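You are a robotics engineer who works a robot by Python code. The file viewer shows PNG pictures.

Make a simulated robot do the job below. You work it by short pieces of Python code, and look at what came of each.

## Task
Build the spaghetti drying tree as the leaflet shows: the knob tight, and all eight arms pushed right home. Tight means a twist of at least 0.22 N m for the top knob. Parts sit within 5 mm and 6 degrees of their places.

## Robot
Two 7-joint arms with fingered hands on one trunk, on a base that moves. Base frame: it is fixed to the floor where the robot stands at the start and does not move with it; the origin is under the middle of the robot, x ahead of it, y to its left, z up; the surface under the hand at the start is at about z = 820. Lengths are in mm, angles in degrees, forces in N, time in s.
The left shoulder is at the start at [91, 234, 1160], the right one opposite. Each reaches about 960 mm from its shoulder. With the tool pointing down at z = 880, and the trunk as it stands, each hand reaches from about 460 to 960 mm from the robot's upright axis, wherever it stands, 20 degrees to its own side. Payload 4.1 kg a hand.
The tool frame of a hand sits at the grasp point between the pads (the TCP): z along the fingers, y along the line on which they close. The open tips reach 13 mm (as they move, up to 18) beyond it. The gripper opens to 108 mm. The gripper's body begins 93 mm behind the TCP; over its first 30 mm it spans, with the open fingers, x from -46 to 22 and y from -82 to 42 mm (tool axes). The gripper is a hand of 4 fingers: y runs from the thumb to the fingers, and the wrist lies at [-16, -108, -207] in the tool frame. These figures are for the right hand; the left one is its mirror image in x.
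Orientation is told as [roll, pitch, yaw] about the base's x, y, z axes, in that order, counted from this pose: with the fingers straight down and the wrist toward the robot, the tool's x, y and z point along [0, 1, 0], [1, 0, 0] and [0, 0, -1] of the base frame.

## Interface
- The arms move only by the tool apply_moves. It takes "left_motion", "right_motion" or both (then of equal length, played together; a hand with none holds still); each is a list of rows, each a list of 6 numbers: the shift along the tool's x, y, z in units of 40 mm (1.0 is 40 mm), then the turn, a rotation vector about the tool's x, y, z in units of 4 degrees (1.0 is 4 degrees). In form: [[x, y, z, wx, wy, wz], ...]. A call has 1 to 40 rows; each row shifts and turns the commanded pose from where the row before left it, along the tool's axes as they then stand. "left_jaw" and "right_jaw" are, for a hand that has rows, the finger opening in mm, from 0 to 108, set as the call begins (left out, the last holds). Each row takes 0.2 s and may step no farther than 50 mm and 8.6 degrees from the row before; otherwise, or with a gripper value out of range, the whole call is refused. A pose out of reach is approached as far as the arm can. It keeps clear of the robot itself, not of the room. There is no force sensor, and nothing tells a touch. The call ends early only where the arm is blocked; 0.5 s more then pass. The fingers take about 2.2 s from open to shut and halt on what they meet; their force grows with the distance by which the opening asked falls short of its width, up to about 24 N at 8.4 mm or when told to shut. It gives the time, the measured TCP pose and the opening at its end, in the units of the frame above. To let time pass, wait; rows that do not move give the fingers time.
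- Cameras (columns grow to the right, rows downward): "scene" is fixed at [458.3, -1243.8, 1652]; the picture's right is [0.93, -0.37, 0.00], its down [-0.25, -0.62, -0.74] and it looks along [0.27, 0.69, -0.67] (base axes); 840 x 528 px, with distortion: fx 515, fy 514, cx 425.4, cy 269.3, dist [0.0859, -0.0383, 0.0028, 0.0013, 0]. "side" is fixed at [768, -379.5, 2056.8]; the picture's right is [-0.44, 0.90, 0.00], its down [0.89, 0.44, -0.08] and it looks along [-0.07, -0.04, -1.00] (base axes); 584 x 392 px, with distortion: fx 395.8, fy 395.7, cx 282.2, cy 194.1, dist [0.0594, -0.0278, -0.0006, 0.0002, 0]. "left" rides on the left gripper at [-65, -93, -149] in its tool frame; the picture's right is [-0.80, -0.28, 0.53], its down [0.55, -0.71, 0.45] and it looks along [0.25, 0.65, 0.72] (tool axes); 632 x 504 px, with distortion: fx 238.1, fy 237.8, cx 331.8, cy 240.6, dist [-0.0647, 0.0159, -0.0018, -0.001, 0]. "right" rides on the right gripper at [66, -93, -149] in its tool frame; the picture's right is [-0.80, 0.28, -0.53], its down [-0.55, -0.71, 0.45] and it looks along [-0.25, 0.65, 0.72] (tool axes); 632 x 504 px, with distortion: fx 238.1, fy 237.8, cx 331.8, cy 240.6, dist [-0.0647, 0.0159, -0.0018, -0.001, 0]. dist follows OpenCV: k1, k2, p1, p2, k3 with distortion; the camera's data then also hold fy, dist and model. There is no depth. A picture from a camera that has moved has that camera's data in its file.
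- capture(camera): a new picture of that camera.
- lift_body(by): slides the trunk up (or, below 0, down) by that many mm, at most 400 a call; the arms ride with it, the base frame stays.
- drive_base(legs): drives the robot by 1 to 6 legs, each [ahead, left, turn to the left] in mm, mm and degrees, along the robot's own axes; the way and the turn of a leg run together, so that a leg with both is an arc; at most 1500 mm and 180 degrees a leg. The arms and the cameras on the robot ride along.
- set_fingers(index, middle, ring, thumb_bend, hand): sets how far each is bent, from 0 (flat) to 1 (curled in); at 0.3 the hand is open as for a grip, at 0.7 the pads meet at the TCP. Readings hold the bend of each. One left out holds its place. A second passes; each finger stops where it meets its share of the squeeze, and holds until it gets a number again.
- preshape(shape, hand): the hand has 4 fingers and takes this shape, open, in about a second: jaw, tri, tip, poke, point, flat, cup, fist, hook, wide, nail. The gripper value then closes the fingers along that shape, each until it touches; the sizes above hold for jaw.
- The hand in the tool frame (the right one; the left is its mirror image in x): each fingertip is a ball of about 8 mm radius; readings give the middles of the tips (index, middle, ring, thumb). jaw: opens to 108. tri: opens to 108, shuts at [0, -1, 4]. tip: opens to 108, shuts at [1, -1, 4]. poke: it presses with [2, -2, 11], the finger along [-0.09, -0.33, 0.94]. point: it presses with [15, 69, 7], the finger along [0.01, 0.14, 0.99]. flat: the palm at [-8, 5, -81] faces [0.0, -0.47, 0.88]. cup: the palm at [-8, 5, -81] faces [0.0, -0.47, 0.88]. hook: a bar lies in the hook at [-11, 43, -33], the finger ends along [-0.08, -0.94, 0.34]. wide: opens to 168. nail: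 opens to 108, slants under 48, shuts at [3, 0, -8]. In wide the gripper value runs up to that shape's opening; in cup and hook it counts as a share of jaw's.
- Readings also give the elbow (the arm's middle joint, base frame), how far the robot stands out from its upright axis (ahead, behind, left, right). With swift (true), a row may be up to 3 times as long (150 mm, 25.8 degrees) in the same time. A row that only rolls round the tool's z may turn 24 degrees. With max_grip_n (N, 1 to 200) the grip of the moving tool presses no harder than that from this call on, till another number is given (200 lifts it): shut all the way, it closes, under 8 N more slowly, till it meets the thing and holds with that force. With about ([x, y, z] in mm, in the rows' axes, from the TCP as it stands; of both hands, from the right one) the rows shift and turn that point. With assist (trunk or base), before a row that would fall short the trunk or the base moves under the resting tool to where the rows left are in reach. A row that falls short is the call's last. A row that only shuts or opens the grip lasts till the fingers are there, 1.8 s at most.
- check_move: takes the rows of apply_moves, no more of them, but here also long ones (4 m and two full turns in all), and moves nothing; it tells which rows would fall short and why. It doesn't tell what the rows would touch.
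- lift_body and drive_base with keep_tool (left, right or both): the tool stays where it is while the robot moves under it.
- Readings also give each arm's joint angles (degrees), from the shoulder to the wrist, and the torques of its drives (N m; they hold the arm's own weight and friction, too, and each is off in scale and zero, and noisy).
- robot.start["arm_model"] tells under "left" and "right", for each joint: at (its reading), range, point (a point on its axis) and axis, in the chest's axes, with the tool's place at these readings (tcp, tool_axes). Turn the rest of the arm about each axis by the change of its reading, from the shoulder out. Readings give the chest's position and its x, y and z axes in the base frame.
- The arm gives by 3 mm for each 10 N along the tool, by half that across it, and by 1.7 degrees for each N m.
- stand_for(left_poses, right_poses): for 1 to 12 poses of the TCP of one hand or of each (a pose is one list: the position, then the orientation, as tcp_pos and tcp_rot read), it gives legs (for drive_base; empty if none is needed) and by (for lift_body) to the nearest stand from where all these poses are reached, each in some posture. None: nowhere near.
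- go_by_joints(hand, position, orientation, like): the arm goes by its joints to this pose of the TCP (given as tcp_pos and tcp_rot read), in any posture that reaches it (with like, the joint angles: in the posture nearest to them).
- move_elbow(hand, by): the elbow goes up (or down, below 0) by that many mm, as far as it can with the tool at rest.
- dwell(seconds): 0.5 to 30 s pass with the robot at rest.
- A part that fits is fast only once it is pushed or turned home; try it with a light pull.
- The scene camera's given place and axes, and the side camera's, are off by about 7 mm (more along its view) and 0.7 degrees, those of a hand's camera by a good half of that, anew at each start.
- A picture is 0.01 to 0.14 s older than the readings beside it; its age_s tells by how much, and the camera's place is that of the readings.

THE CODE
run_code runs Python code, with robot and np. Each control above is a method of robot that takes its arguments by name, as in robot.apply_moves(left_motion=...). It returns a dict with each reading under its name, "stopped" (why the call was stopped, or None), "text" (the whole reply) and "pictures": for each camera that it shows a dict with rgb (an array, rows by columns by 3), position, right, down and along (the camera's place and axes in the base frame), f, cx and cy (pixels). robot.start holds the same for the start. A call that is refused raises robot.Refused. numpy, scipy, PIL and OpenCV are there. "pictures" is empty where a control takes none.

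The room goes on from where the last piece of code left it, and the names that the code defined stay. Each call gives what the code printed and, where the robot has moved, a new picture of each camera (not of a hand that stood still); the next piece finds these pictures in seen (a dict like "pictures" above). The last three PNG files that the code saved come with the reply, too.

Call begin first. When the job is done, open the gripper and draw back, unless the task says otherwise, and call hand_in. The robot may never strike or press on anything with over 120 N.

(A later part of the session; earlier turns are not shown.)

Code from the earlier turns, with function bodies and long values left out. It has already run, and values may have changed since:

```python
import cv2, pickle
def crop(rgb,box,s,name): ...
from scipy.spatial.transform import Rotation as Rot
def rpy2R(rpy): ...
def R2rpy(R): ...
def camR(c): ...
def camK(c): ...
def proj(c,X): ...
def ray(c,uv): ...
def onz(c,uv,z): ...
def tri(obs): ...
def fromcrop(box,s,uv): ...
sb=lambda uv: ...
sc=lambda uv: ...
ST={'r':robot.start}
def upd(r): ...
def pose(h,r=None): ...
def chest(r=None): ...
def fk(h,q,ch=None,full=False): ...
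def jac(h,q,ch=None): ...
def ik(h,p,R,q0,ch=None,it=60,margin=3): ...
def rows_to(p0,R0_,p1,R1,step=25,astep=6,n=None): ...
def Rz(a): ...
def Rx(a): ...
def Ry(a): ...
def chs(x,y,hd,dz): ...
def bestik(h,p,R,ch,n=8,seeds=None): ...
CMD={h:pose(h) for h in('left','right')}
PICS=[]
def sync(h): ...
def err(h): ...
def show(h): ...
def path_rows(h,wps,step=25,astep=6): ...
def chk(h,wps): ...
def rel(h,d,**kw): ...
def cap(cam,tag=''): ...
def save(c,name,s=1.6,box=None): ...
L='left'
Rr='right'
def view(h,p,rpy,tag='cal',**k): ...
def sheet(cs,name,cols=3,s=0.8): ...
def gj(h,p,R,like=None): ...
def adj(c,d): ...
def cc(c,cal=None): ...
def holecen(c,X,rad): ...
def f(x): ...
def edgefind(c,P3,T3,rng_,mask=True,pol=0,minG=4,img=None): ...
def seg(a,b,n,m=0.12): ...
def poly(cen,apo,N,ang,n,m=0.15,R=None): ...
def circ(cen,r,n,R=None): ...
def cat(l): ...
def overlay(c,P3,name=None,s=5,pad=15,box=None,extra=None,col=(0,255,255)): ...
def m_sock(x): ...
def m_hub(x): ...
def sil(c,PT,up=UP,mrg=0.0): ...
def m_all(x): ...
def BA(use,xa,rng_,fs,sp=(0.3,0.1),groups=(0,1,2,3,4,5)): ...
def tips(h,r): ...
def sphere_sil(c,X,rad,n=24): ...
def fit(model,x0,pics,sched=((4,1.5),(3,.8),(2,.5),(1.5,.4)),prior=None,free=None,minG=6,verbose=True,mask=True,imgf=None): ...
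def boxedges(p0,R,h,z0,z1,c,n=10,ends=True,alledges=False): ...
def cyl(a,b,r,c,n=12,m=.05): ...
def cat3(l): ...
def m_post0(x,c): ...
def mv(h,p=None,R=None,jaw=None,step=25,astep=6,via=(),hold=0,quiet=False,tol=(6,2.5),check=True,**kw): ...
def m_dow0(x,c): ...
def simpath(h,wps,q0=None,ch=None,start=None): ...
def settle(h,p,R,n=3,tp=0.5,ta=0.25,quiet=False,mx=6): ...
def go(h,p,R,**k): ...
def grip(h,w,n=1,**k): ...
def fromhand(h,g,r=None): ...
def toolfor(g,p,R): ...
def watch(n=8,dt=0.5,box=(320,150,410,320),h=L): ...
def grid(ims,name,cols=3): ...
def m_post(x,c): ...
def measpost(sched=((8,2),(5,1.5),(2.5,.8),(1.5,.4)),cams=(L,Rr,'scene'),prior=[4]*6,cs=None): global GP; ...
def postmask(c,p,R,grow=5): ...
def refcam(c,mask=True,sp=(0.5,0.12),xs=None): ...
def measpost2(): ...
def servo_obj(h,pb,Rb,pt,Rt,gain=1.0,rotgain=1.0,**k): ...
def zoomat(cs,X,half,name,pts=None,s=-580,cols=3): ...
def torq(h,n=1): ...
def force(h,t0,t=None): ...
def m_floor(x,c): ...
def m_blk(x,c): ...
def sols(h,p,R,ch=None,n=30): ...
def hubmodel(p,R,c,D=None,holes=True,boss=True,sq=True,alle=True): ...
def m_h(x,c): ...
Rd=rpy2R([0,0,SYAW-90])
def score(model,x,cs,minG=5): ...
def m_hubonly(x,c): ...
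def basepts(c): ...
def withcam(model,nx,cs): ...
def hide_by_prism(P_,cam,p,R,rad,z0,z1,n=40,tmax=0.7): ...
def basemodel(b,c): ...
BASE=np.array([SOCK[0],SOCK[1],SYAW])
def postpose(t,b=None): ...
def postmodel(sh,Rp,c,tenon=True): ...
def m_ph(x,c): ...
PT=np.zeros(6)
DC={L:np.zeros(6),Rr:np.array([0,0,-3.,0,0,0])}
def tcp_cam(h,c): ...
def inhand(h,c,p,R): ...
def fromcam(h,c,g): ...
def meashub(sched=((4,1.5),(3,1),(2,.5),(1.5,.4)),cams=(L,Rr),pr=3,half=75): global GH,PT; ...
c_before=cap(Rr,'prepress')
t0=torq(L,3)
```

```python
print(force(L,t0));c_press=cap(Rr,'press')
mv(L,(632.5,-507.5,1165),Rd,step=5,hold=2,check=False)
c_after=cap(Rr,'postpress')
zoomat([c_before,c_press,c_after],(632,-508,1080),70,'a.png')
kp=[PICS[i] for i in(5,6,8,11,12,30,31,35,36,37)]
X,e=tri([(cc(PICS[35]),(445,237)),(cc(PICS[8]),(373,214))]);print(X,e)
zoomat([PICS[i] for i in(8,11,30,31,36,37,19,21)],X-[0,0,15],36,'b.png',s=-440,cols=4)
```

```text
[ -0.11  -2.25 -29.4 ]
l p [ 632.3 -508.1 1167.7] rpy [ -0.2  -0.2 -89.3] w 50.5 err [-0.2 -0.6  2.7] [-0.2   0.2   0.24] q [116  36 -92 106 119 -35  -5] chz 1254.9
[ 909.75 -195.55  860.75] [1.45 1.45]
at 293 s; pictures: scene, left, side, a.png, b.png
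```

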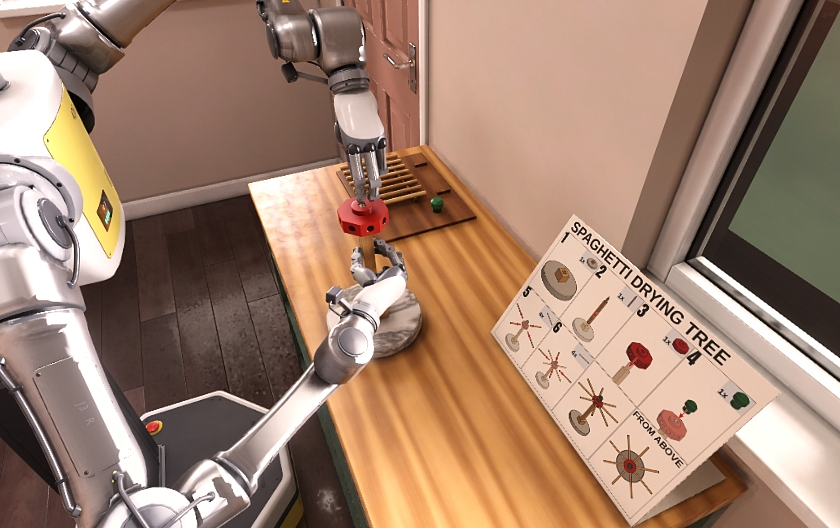

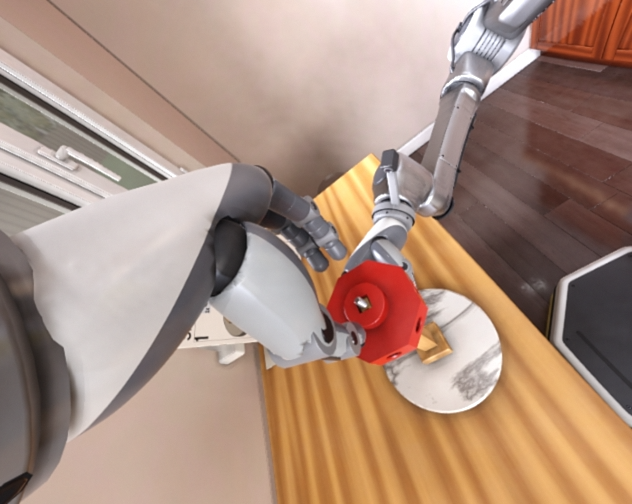

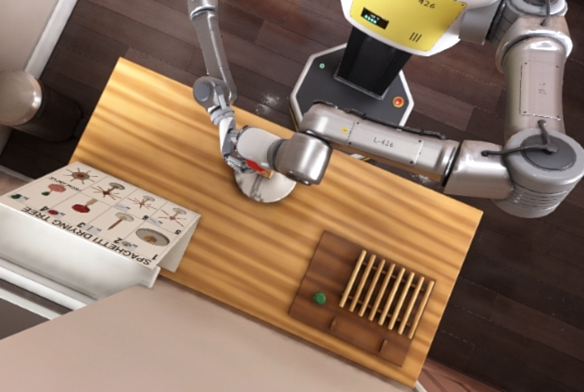

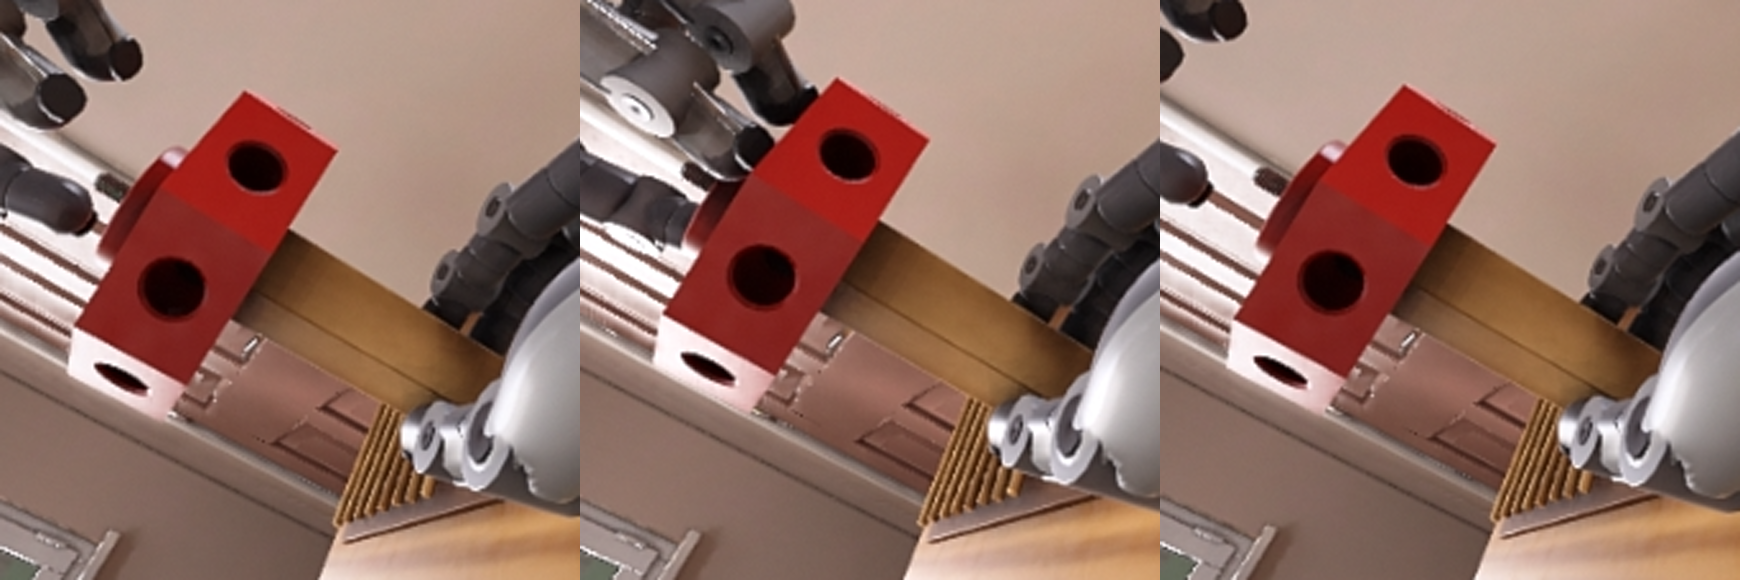

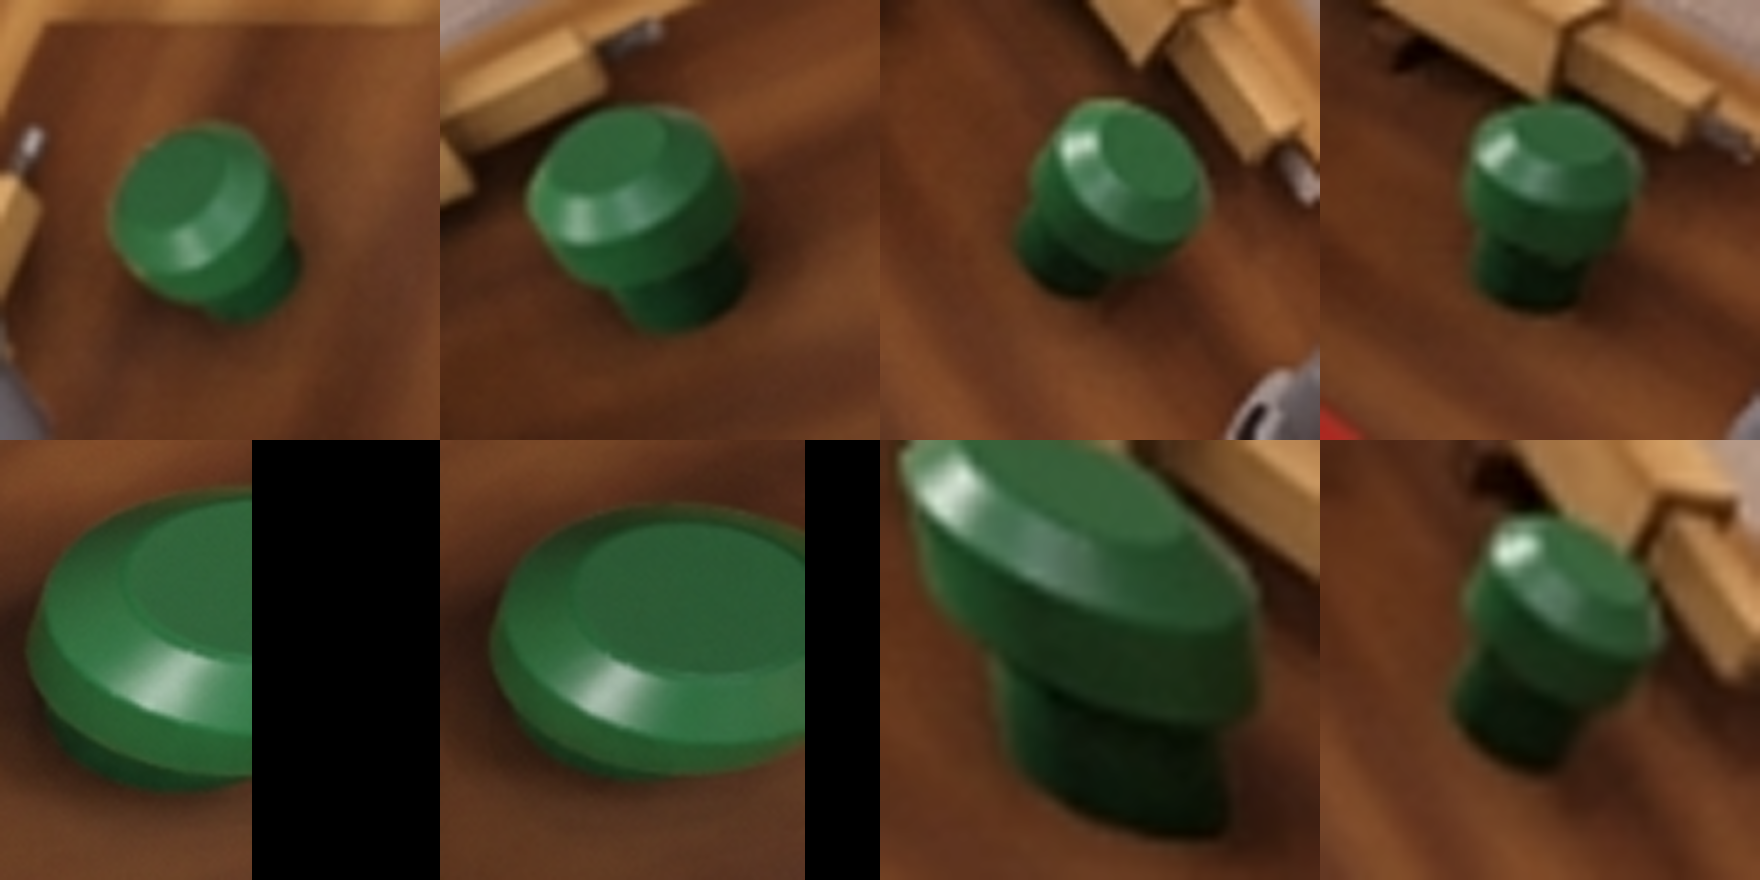

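```python
KD=np.array([12,18,17,30,10,35.])  # stem r, stem h, head r, head top z, top r, total h
def knob_r(z,k): return np.where(z<0,-1,np.where(z<k[1],k[0],np.where(z<k[3],k[2],np.where(z<k[5],k[2]+(k[4]-k[2])*(z-k[3])/(k[5]-k[3]),-1))))
def knobmodel(p,R,c,k=None):
    k=KD if k is None else k;cam=R.T@(cc(c)['position']-p);cp=np.array(cc(c)['position'])
    o=[circ([0,0,z],r,28) for r,z in((k[0],0),(k[2],k[1]),(k[2],k[3]),(k[4],k[5]))]
    az=np.arctan2(cam[1],cam[0]);D_=np.hypot(cam[0],cam[1])
    for r,z0,z1 in((k[0],0,k[1]),(k[2],k[1],k[3])):
        for sg in(1,-1):
            a=az+sg*np.arccos(min(1,r/D_));o.append(seg([r*np.cos(a),r*np.sin(a),z0],[r*np.cos(a),r*np.sin(a),z1],6,.15))
    P_,T=cat(o);v=P_-cam;v/=np.linalg.norm(v,axis=1)[:,None];q=P_[None]+np.linspace(-45,45,91)[:,None,None]*v[None]
    ins=(np.hypot(q[...,0],q[...,1])<knob_r(q[...,2],k)-0.25).any(0)
    return P_@R.T+p,T@R.T,~ins
def green(c):
    if '_g' not in c:
        f=cv2.GaussianBlur(c['rgb'].astype(np.float32),(0,0),0.6);c['_g']=np.ascontiguousarray(f[...,1]-f[...,0])
    return c['_g']
m_k=lambda x,c:knobmodel(x[:3],np.eye(3),c,x[3:])
kp=[PICS[i] for i in(8,10,11,12,19,20,21,27,30,31,35,36,37)]
x=fit(m_k,np.r_[910,-194,829,KD],kp,sched=((4,1.5),(3,1),(2,.5),(1.5,.4)),imgf=green,minG=3,prior=[5,5,.4]+[3]*6)
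zoomat([PICS[i] for i in(8,11,30,31,36,37,19,21)],x[:3]+[0,0,17],36,'b.png',s=-440,cols=4,pts=lambda c:(lambda o:o[0][o[2]])(m_k(x,c)))
KN0=x[:3].copy();KD=x[3:].copy()
```

```text
fit n [55, 41, 62, 49, 64, 66, 66, 66, 61, 64, 47, 24, 32] med 0.22 
 x [ 910.59 -193.01  829.84   11.52   19.33   16.66   31.44   12.49   35.67] 
 sd [0.07 0.06 0.2  0.11 0.36 0.06 0.31 0.79 0.64]
at 293 s; pictures: b.png
```

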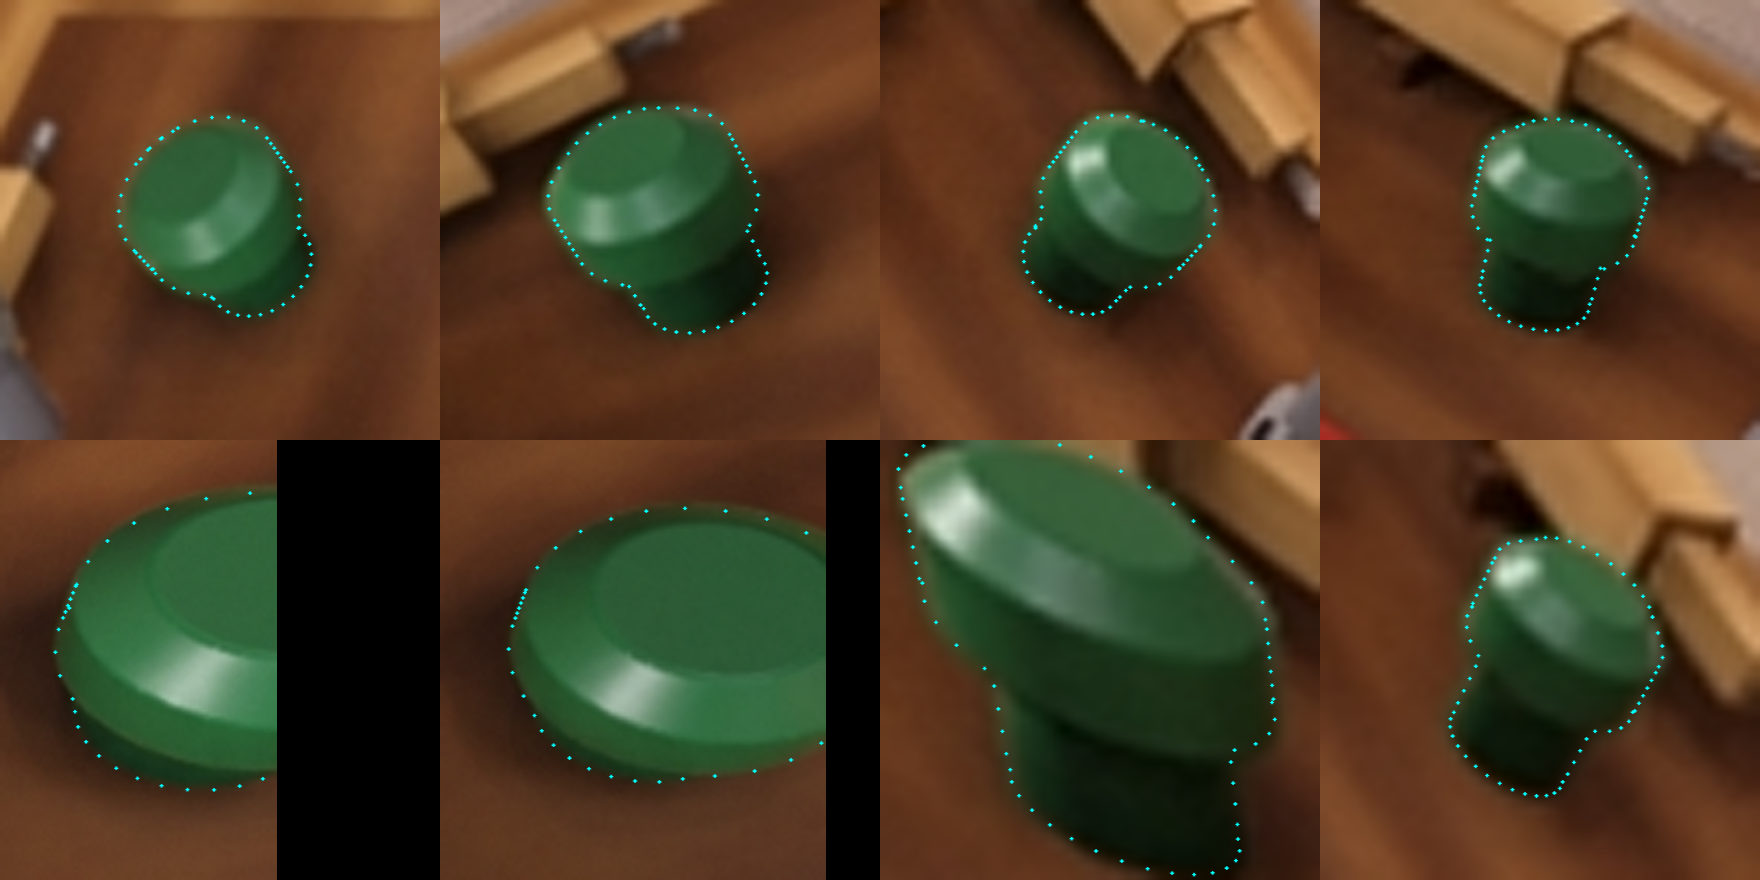

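```python
pk=(632.5,-507.5,1165)
simpath(L,[(pk,rpy2R([0,0,a])) for a in(-45,0,20)]);simpath(L,[(pk,rpy2R([0,0,a])) for a in(-135,-180,-210)])
hubpics=[view(L,(690,-510,1175),[0,0,-60],'hubtop')]
hubpics.append(view(L,(700,-440,1165),[0,0,-10],'hubtop'))
Rk=rpy2R([0,0,-10])
gp=np.array([KN0[0],KN0[1],858.5])-Rk@np.array([0.7,-1,0])
mv(L,gp+[0,0,50],Rk,jaw=52,via=[((800,-300,1120),Rk)],hold=2)
upd(robot.dwell(seconds=.5));c=cap(L,'knob');print('cam tcp',tcp_cam(L,c)[0]-CMD[L][0])
x=fit(lambda x,c:knobmodel(x,np.eye(3),c),KN0,[c],imgf=green,minG=3,prior=[4,4,.8])
zoomat([c],KN0+[0,0,17],50,'a.png',pts=(lambda o:o[0][o[2]])(knobmodel(x,np.eye(3),c)))
```

```text
[ 632. -508. 1165.] q [ 160.    7. -143.  116.  118.   13.   62.] err 0 margin 4 elbow [ 330. -318. 1599.] wrist [ 567. -419. 1372.]
[ 632. -508. 1165.] q [ 165.    2. -136.  113.  117.  -17.  109.] err 2 margin 3 elbow [ 295. -356. 1589.] wrist [ 524. -491. 1372.]
[ 632. -508. 1165.] q [ 162.    0. -130.  105.  129.  -37.  115.] err 0 margin 6 elbow [ 309. -362. 1578.] wrist [ 525. -529. 1372.]
[ 632. -508. 1165.] q [101.  25. -71.  82. 134. -75. -59.] err 0 margin 30 elbow [ 570. -135. 1369.] wrist [ 721. -442. 1372.]
[ 632. -508. 1165.] q [ 103.   10.  -65.   60.  133. -109.  -98.] err 0 margin 6 elbow [ 559. -234. 1349.] wrist [ 741. -524. 1372.]
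[ 632. -508. 1165.] q [ 122.    1. -100.   48.  154. -112. -143.] err 0 margin 3 elbow [ 500. -319. 1423.] wrist [ 718. -576. 1372.]
l p [ 690.4 -509.5 1176.2] rpy [  0.1   0.1 -60.1] w 50.5 err [0.4 0.5 1.2] [ 0.14 -0.04 -0.1 ] q [ 132   30 -115  105  108  -19   34] chz 1255.2
l p [ 700.3 -439.9 1168.5] rpy [  0.    0.1 -10. ] w 50.5 err [0.3 0.1 3.5] [0.02 0.1  0.  ] q [108  37 -87 116  68 -75  97] chz 1256.3
l p [ 911.1 -193.2  911.6] rpy [ -0.1   0.1 -10. ] w 51.7 err [-0.35  0.67  3.1 ] [-0.08  0.12  0.  ] q [ 78  44 -98  80  53 -39  67] chz 1258.0
cam tcp [0.25 1.63 3.22]
fit n [37] med 0.13 
 x [ 911.67 -193.14  829.94] 
 sd [0.37 0.21 0.7 ]
at 306 s; pictures: scene, left, side, a.png
```

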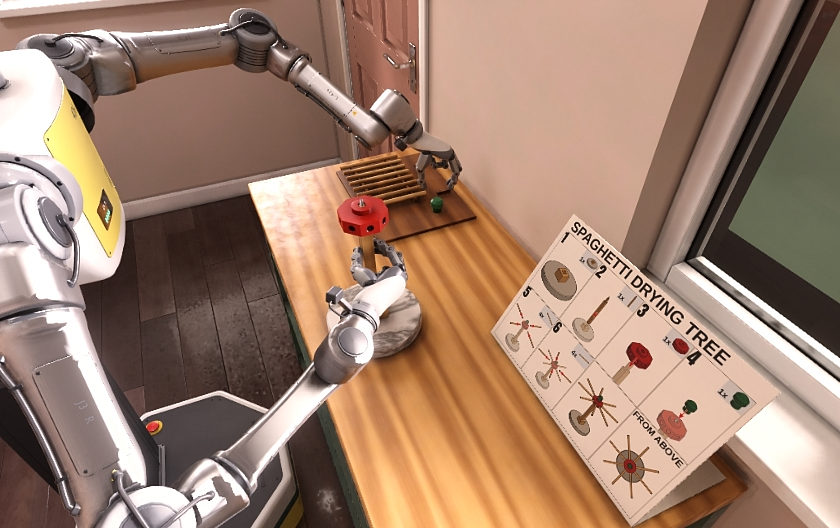

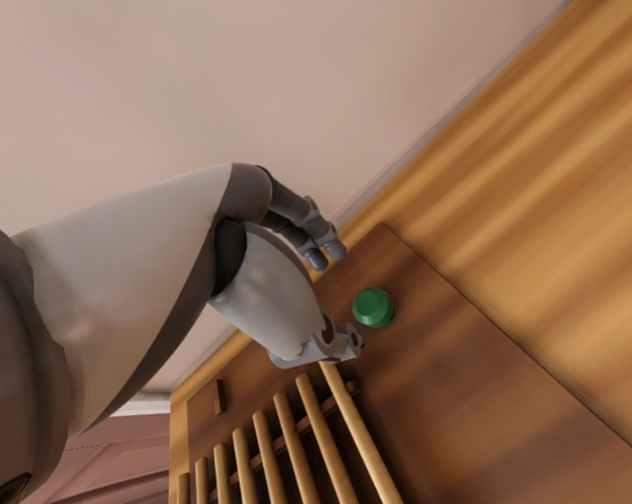

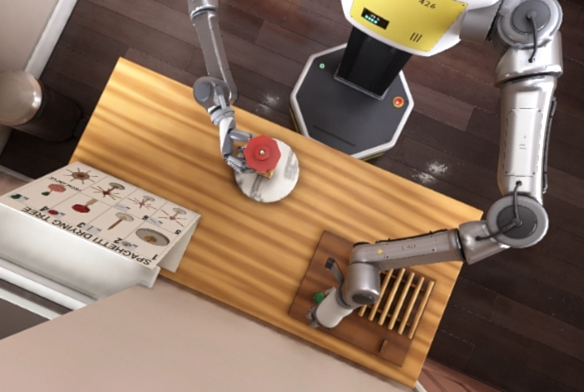

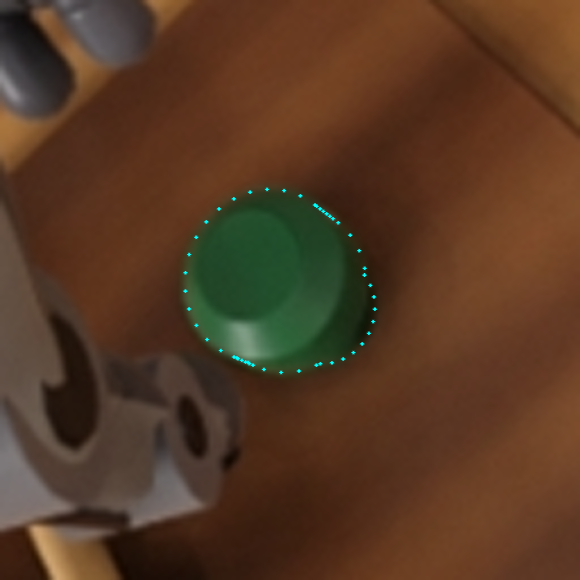

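```python
def offs(h,n=1):
    c=cap(h);PICS.pop();return 0.5*(tcp_cam(h,c)[0]+pose(h)[0])-CMD[h][0]
gp=np.array([911.2,-193.1,858.5])-Rk@np.array([0.7,-1,0])
mv(L,gp-[0,1.1,3.1],Rk,step=10,hold=2);o=offs(L);print(CMD[L][0]+o-gp)
if np.linalg.norm(CMD[L][0]+o-gp)>1.2: mv(L,gp-o,hold=2)
grip(L,0,max_grip_n=10);upd(robot.dwell(seconds=1.5));print(ST['r']['left_fingertips'],ST['r']['left_grip_width'])
rel(L,[0,0,40],step=8,hold=2);upd(robot.dwell(seconds=.5));c=cap(L,'knob');print(ST['r']['left_fingertips'],ST['r']['left_grip_width'])
zoomat([c],pose(L)[0],50,'a.png',pts=(lambda o:o[0][o[2]])(knobmodel(np.array([911.2,-193.1,869.8]),np.eye(3),c)))
```

```text
l p [ 913.4 -192.8  857.9] rpy [ -0.1   0.1 -10. ] w 51.7 err [1.34 2.26 2.5 ] [-0.08  0.12  0.  ] q [ 74  40 -99  73  50 -35  68] chz 1260.2
[ 1.44  1.14 -0.29]
l p [ 911.  -193.7  857.7] rpy [ -0.1   0.1 -10. ] w 51.7 err [0.37 2.51 2.01] [-0.08  0.12  0.  ] q [ 74  40 -99  74  49 -35  69] chz 1260.2
l p [ 911.  -193.8  857.9] rpy [ -0.1   0.1 -10. ] w 26.4 err [0.37 2.41 2.21] [-0.08  0.12  0.  ] q [ 74  40 -99  74  49 -35  69] chz 1260.1
  tips [[-10.2, 20.4, 4.5], [10.0, 19.6, 4.0], [26.9, -7.2, -60.8], [1.4, -24.0, 3.3]]
[[-10.7, 19.8, 4.6], [10.0, 19.6, 4.0], [26.8, -4.8, -71.5], [1.4, -24.0, 3.3]] 27.6
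l p [ 910.8 -195.1  899.3] rpy [ -0.1   0.1 -10. ] w 27.8 err [0.17 1.11 3.61] [-0.08  0.12  0.  ] q [ 76  43 -97  78  52 -38  68] chz 1260.2
[[-10.7, 19.8, 4.6], [10.0, 19.6, 4.0], [26.8, -4.8, -71.5], [1.4, -24.0, 3.3]] 27.8
at 315 s; pictures: scene, left, side, a.png
```

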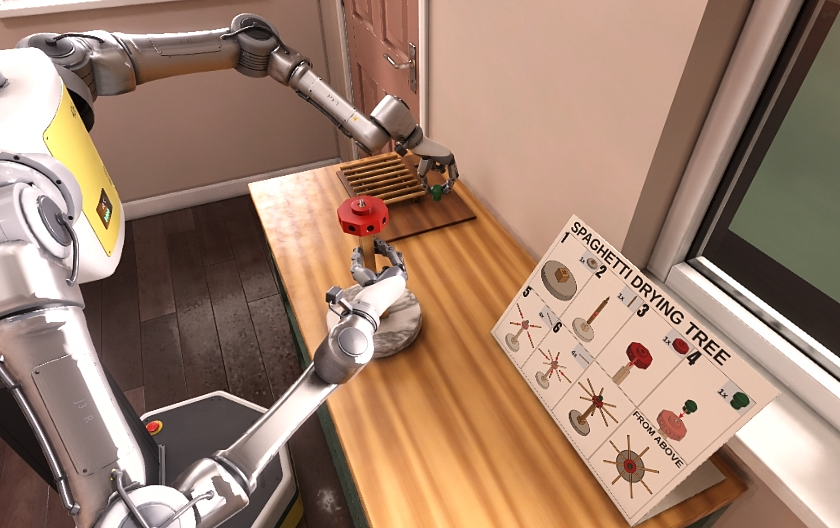

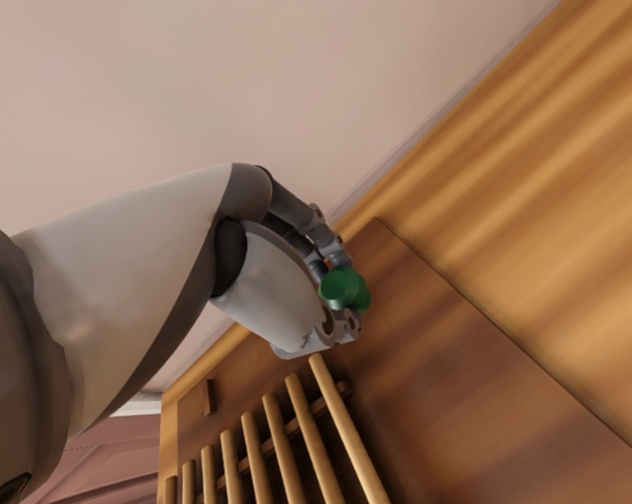

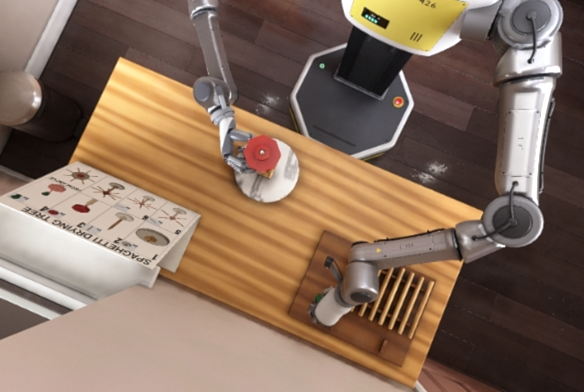

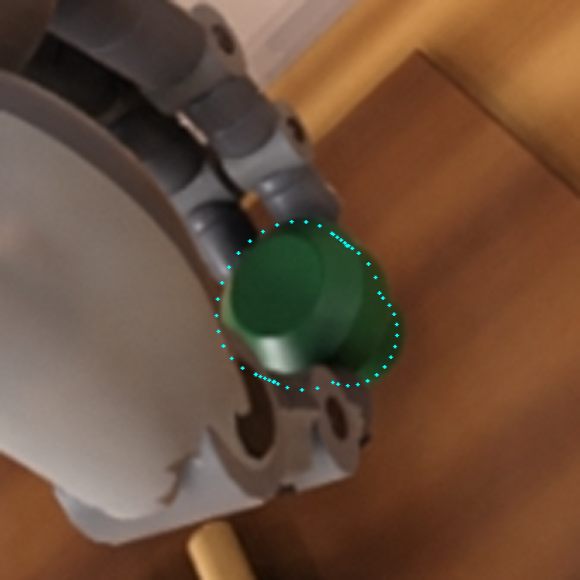

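```python
GK=(np.array([-0.3,-1.5,28.7]),np.diag([1.,-1,-1]))
Rk=rpy2R([0,0,-45])
mv(L,(633,-509,1180),Rk,via=[((820,-280,1100),rpy2R([0,0,-20])),((720,-420,1185),rpy2R([0,0,-35]))],step=20,hold=2)
def treemodel(t,c,holes=False,stud=True,b=None):
    sh,Rp=postpose(t[:6],b);cam=cc(c)['position'];Rh_=Rp@Rot.from_rotvec(np.radians(t[6:9])).as_matrix()
    o=cat3([postmodel(sh,Rp,c,False),basemodel(BASE if b is None else b,c)])
    hid=hide_by_prism(o[0],cam,sh,Rh_,47,-0.5,28,60)
    l=[hubmodel(sh,Rh_,c,holes=holes,sq=False),(o[0],o[1],o[2]&~hid)]
    g=circ(sh+Rh_[:,2]*36,18,24,Rh_);l.append((*g,sil(c,g,Rh_[:,2],0.03)&(cam[2]>1140)))
    if stud:
        s=cyl(sh+Rp[:,2]*40,sh+Rp[:,2]*47,2.6,c,5);l.append(s)
    return cat3(l)
def m_pk(x,c):
    Rk_=Rot.from_rotvec(np.radians([x[3],x[4],0])).as_matrix()
    o=treemodel(x[5:14],c,stud=ST['stud']);hid=hide_by_prism(o[0],cc(c)['position'],x[:3],Rk_,17.5,-0.5,37,80,.9)
    return cat3([knobmodel(x[:3],Rk_,c),(o[0],o[1],o[2]&~hid)])
TT=np.r_[PT[:3],np.zeros(6)];ST['stud']=True
def measknob(sched=((4,1.5),(3,1),(2,.5),(1.5,.4)),cams=(L,Rr),pr=3,half=45,init=None):
    global GK,TT
    upd(robot.dwell(seconds=0.5));cs=[cap(k,'knob') for k in cams]
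    p,R=fromcam(L,cs[0],GK);m=withcam(m_pk,14,cs);z=R[:,2]
    x0=np.r_[p if init is None else init,-np.degrees(z[1]),np.degrees(z[0]),TT[:3],np.zeros(6),np.concatenate([DC[k] for k in cams])]
    x=fit(m,x0,cs,sched=sched,prior=[pr]*5+[1,1,.7,.3,.3,.7,.5,.5,.7]+[2,2,2,.15,.15,.15]*len(cs),minG=4,verbose=False)
    R=Rot.from_rotvec(np.radians([x[3],x[4],0])).as_matrix();GK=inhand(L,cs[0],x[:3],R);TT=x[5:14].copy()
    for i,k in enumerate(cams): DC[k]=np.r_[x[14+6*i:17+6*i],0,0,0]
    sh,Rp=postpose(TT[:6]);top=sh+Rp[:,2]*36.1
    zoomat(cs,x[:3],half,'a.png',pts=lambda c:(lambda o:o[0][o[2]])(m(x,c)),s=-880)
    print('knob-bosstop',x[:3]-top,'knob tilt',x[3:5],'tree',TT,'sh',sh,'inhand',GK[0],'cam',DC[L][:3],DC[Rr][:3],[len(m[0]) for m in ST['ms']])
    return x[:3],R,top,Rp
pk_,Rk_,top,Rp=measknob();pk_,Rk_,top,Rp=measknob(half=60)
```

```text
l p [ 632.8 -508.3 1181.7] rpy [ -0.1  -0.2 -44.7] w 27.8 err [-0.2  0.7  1.7] [-0.21 -0.07  0.3 ] q [110  36 -85 118  72 -57  72] chz 1257.2
knob-bosstop [-1.55 -1.98 30.86] knob tilt [1.46 0.29] tree [-0.38 -0.5  -0.28  0.18 -0.05  0.1   0.2  -0.1   0.28] sh [ 633.9  -507.08 1088.08] inhand [-1.8  -0.2  27.98] cam [ 0.4  -0.84 -0.25] [ 0.09 -0.27 -1.13] [114, 140]
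knob-bosstop [-1.83 -2.17 30.54] knob tilt [1.27 0.81] tree [-0.34 -0.5  -0.25  0.12 -0.03  0.18  0.24 -0.09  0.25] sh [ 633.86 -507.23 1088.17] inhand [-2.21 -0.24 28.21] cam [ 0.3  -1.21 -0.33] [ 0.18 -0.15 -1.43] [117, 139]
at 324 s; pictures: scene, left, side, a.png
```

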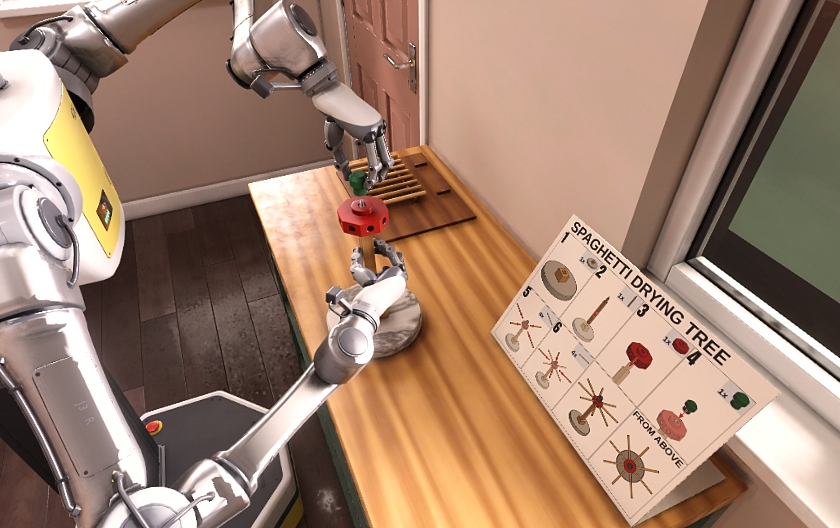

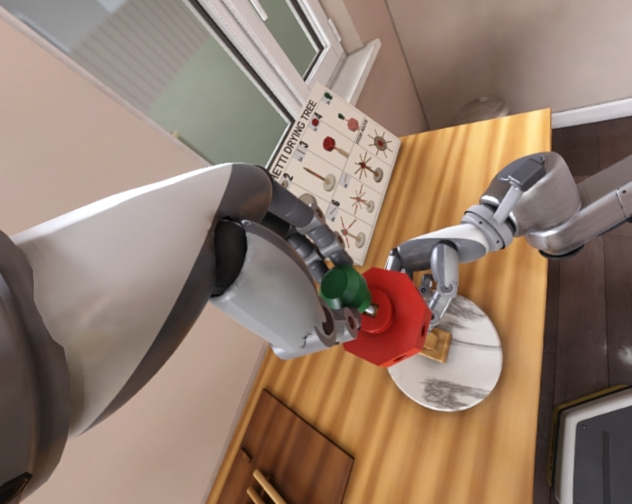

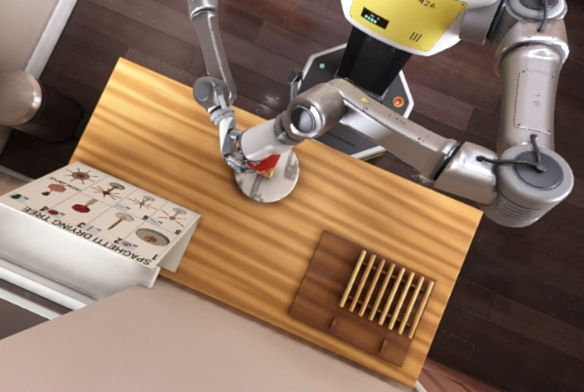

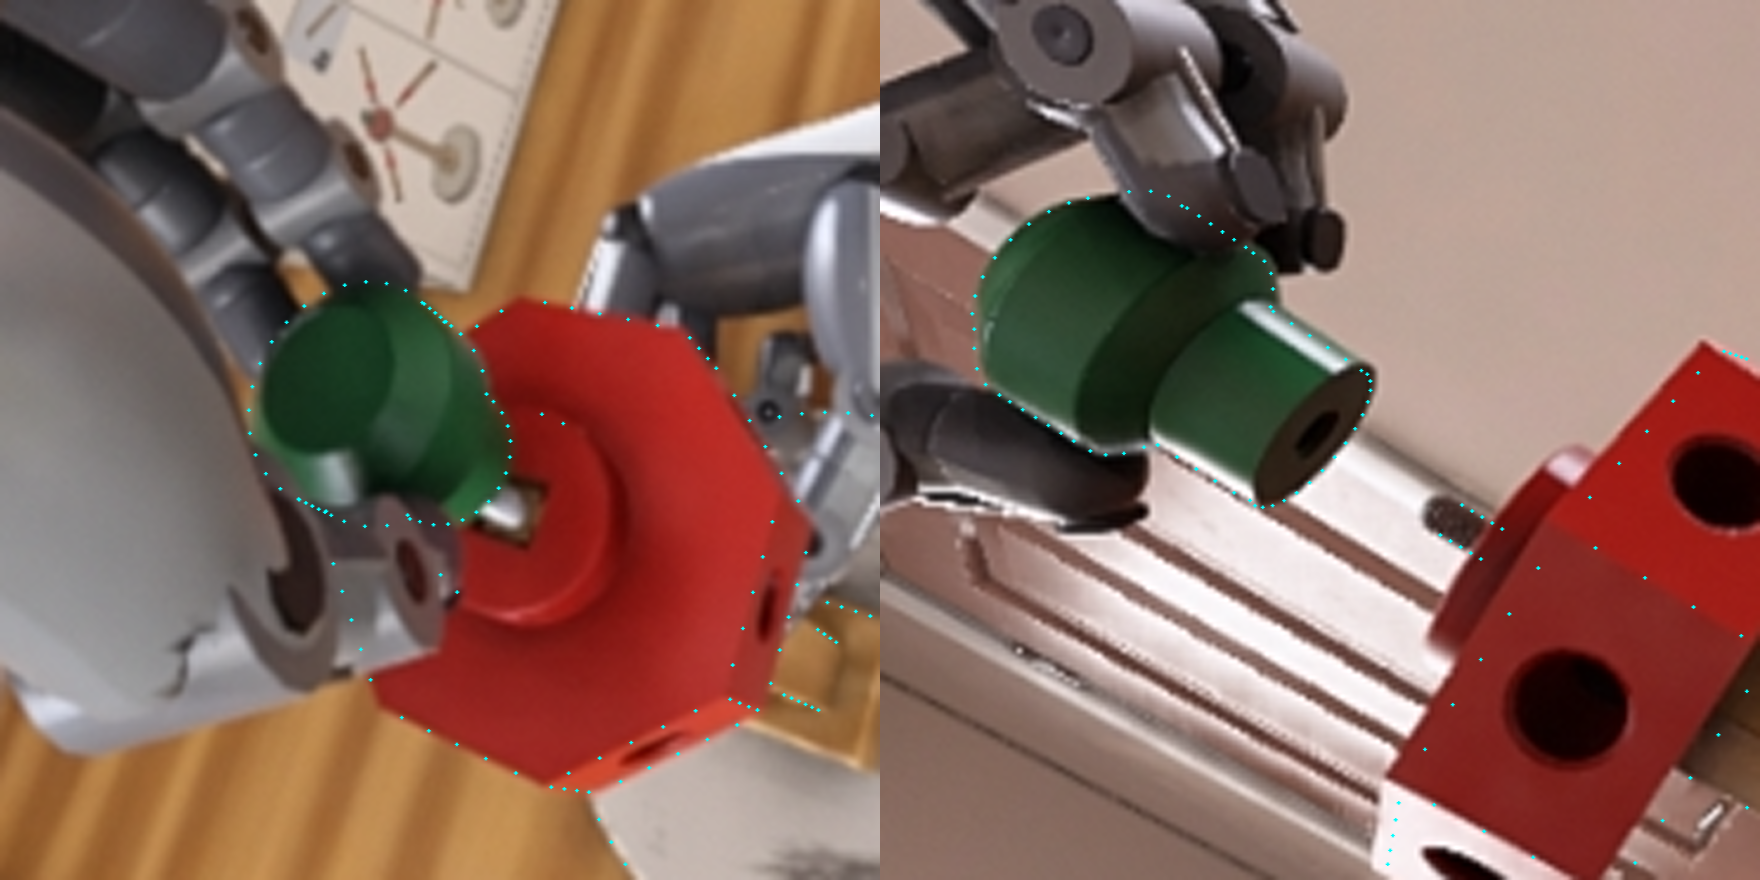

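```python
cs=hubpics+[c_after]+PICS[-2:]
def m_t(x,c):
    o=treemodel(x,c,holes=False,stud=c['cam']==Rr)
    if c['tag']=='knob': o=(o[0],o[1],o[2]&~hide_by_prism(o[0],cc(c)['position'],pk_,np.eye(3),18,-1,37,80,.9))
    return o
m=withcam(m_t,9,cs)
x=fit(m,np.r_[TT[:3],0,0,2.8,0,0,0,np.zeros(6*len(cs))],cs,sched=((3,1),(2,.5),(1.5,.4)),prior=[1,1,.7,.3,.3,3,.5,.5,.7]+[1.5,1.5,1.5,.15,.15,.15]*len(cs),minG=4)
zoomat(cs,(634,-507,1110),60,'a.png',pts=lambda c:(lambda o:o[0][o[2]])(m(x,c)),s=-600)
```

```text
fit n [99, 84, 122, 95, 119] med 0.13 
 x [-0.37 -0.57 -0.4   0.13 -0.04  2.45  0.13 -0.16  0.45 -0.39  1.21  1.23  0.11 -0.04  0.    0.09 -0.73  2.09  0.03 -0.06 -0.02 -0.29 -0.48 -1.64
  0.   -0.02 -0.02  0.31 -0.86  0.57  0.1   0.09  0.03 -0.15 -0.25 -1.46  0.02 -0.05  0.01] 
 sd [0.09 0.08 0.4  0.2  0.25 0.39 0.21 0.16 0.4  0.52 0.55 0.52 0.07 0.07 0.14 0.5  0.53 0.49 0.07 0.07 0.14 0.45 0.46 0.54 0.09 0.07 0.13 0.59 0.6
 0.71 0.08 0.08 0.14 0.45 0.46 0.54 0.09 0.07 0.13]
at 324 s; pictures: a.png
```

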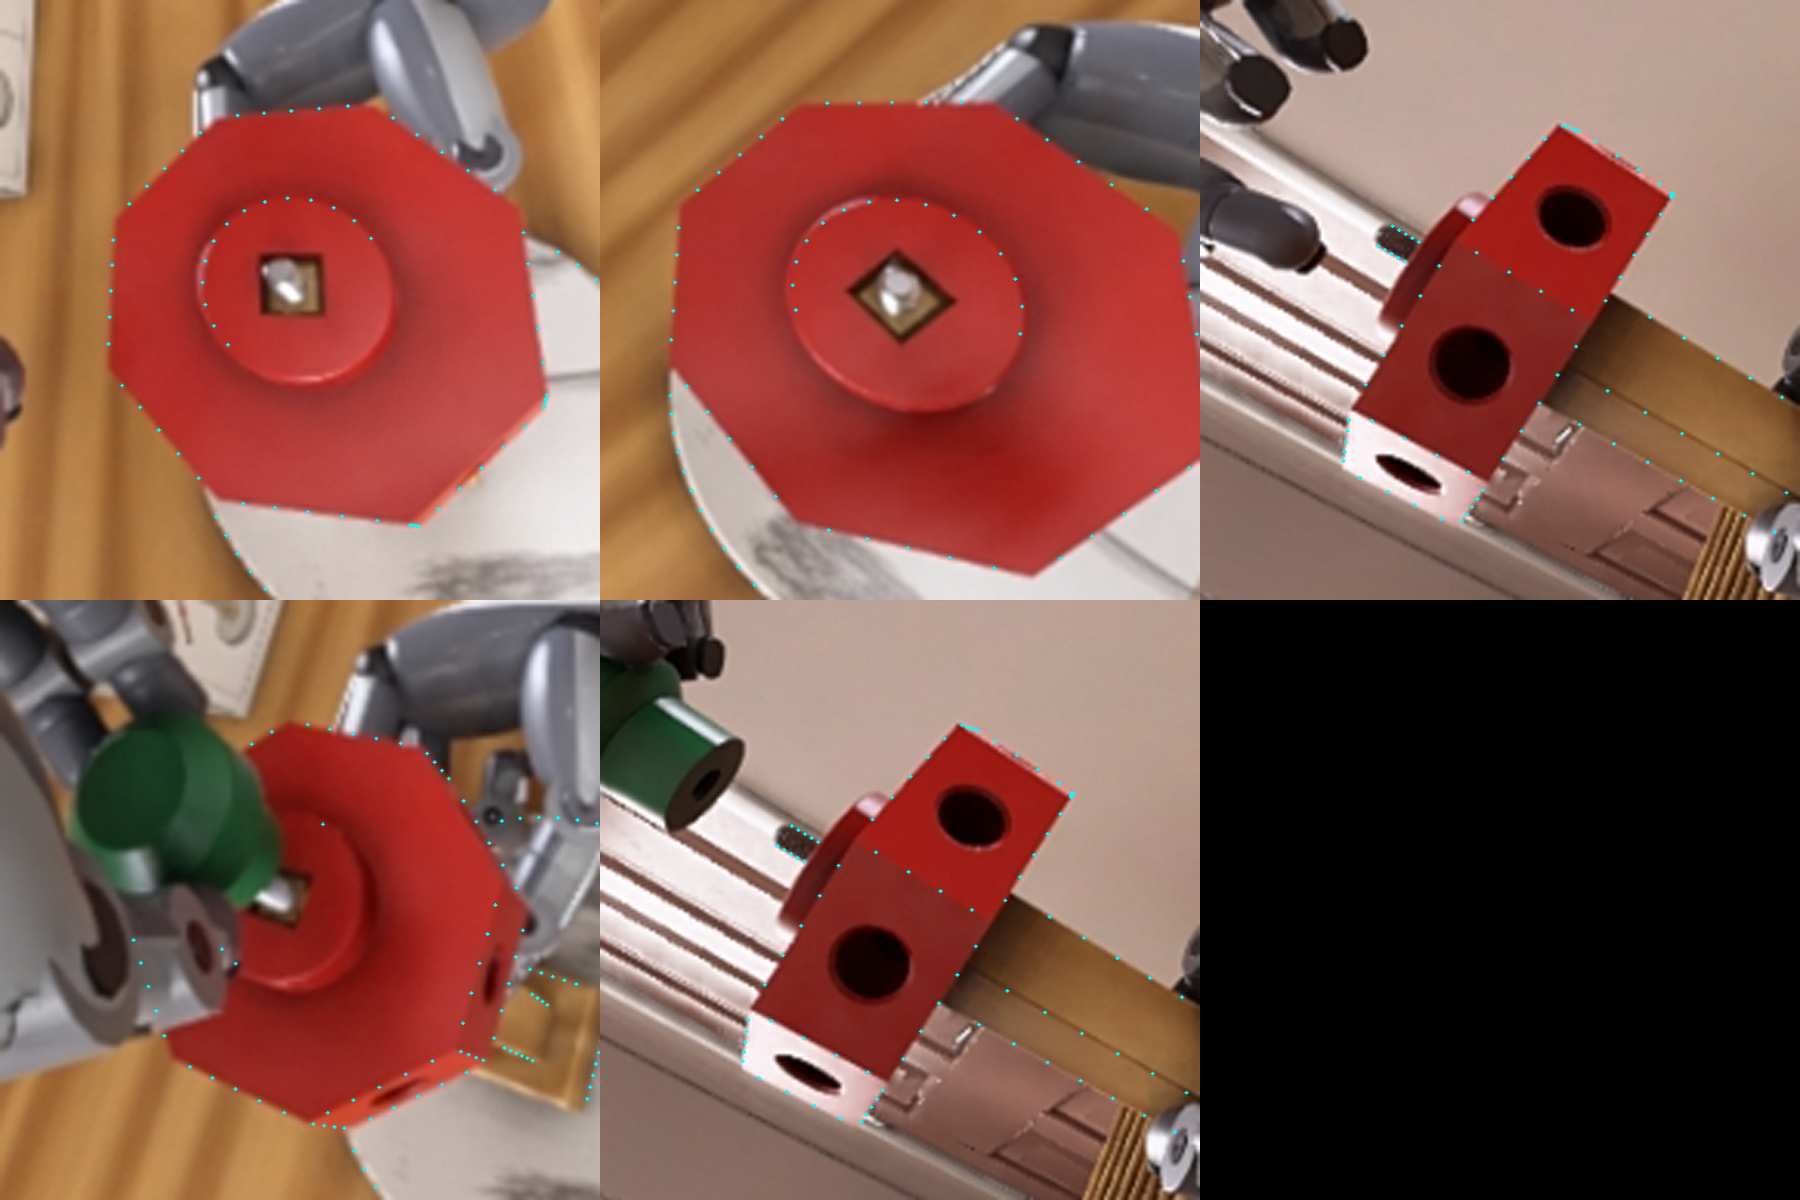

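```python
def postpose(t,b=None):
    b=BASE if b is None else b
    Rp=Rot.from_rotvec(np.radians(t[:3])).as_matrix()@Rz(b[2]);return np.array([b[0]+t[3],b[1]+t[4],868+t[5]])+Rp[:,2]*222.45,Rp
def axis_align(Rk_,Rp):
    v=np.cross(Rk_[:,2],Rp[:,2]);return Rot.from_rotvec(v).as_matrix()@Rk_
pk_,Rk_,top,Rp=measknob()
servo_obj(L,pk_,Rk_,top+Rp[:,2]*19,axis_align(Rk_,Rp),rotgain=.7);pk_,Rk_,top,Rp=measknob()
servo_obj(L,pk_,Rk_,top+Rp[:,2]*15,axis_align(Rk_,Rp),rotgain=.3,step=2);pk_,Rk_,top,Rp=measknob(half=32)
```

```text
knob-bosstop [-1.33 -2.41 28.44] knob tilt [ 0.69 -0.13] tree [-0.35 -0.52 -0.25  0.12 -0.05 -0.08  0.14 -0.24  0.36] sh [ 633.75 -507.2  1090.35] inhand [-2.09  0.17 28.13] cam [ 0.34 -1.16  0.69] [-0.01 -0.3  -1.58] [117, 162]
l p [ 634.  -505.9 1172.8] rpy [ -0.3  -0.6 -44.6] w 27.5 err [-0.03  0.23  2.25] [0.09 0.06 0.4 ] q [108  36 -86 119  69 -56  73] chz 1257.2
knob-bosstop [-0.09  0.27 18.66] knob tilt [0.09 0.16] tree [-0.29 -0.61 -0.2   0.09 -0.04 -0.04  0.09 -0.2   0.37] sh [ 633.36 -507.4  1090.39] inhand [-2.77  0.29 26.61] cam [-0.16 -0.67  1.91] [-0.31 -0.35 -1.61] [120, 173]
l p [ 634.2 -505.1 1169.3] rpy [ -0.3  -0.6 -44.6] w 27.4 err [0.36 1.16 2.42] [0.21 0.3  0.4 ] q [108  36 -86 119  69 -56  73] chz 1257.2
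knob-bosstop [-0.47  1.18 15.37] knob tilt [0.36 0.22] tree [-0.27 -0.6  -0.17  0.15 -0.05  0.13  0.09 -0.19  0.31] sh [ 633.49 -507.52 1090.56] inhand [-2.37 -0.86 27.03] cam [-0.45 -0.12  1.57] [-0.32 -0.73 -1.5 ] [117, 175]
at 328 s; pictures: scene, left, side, a.png
```

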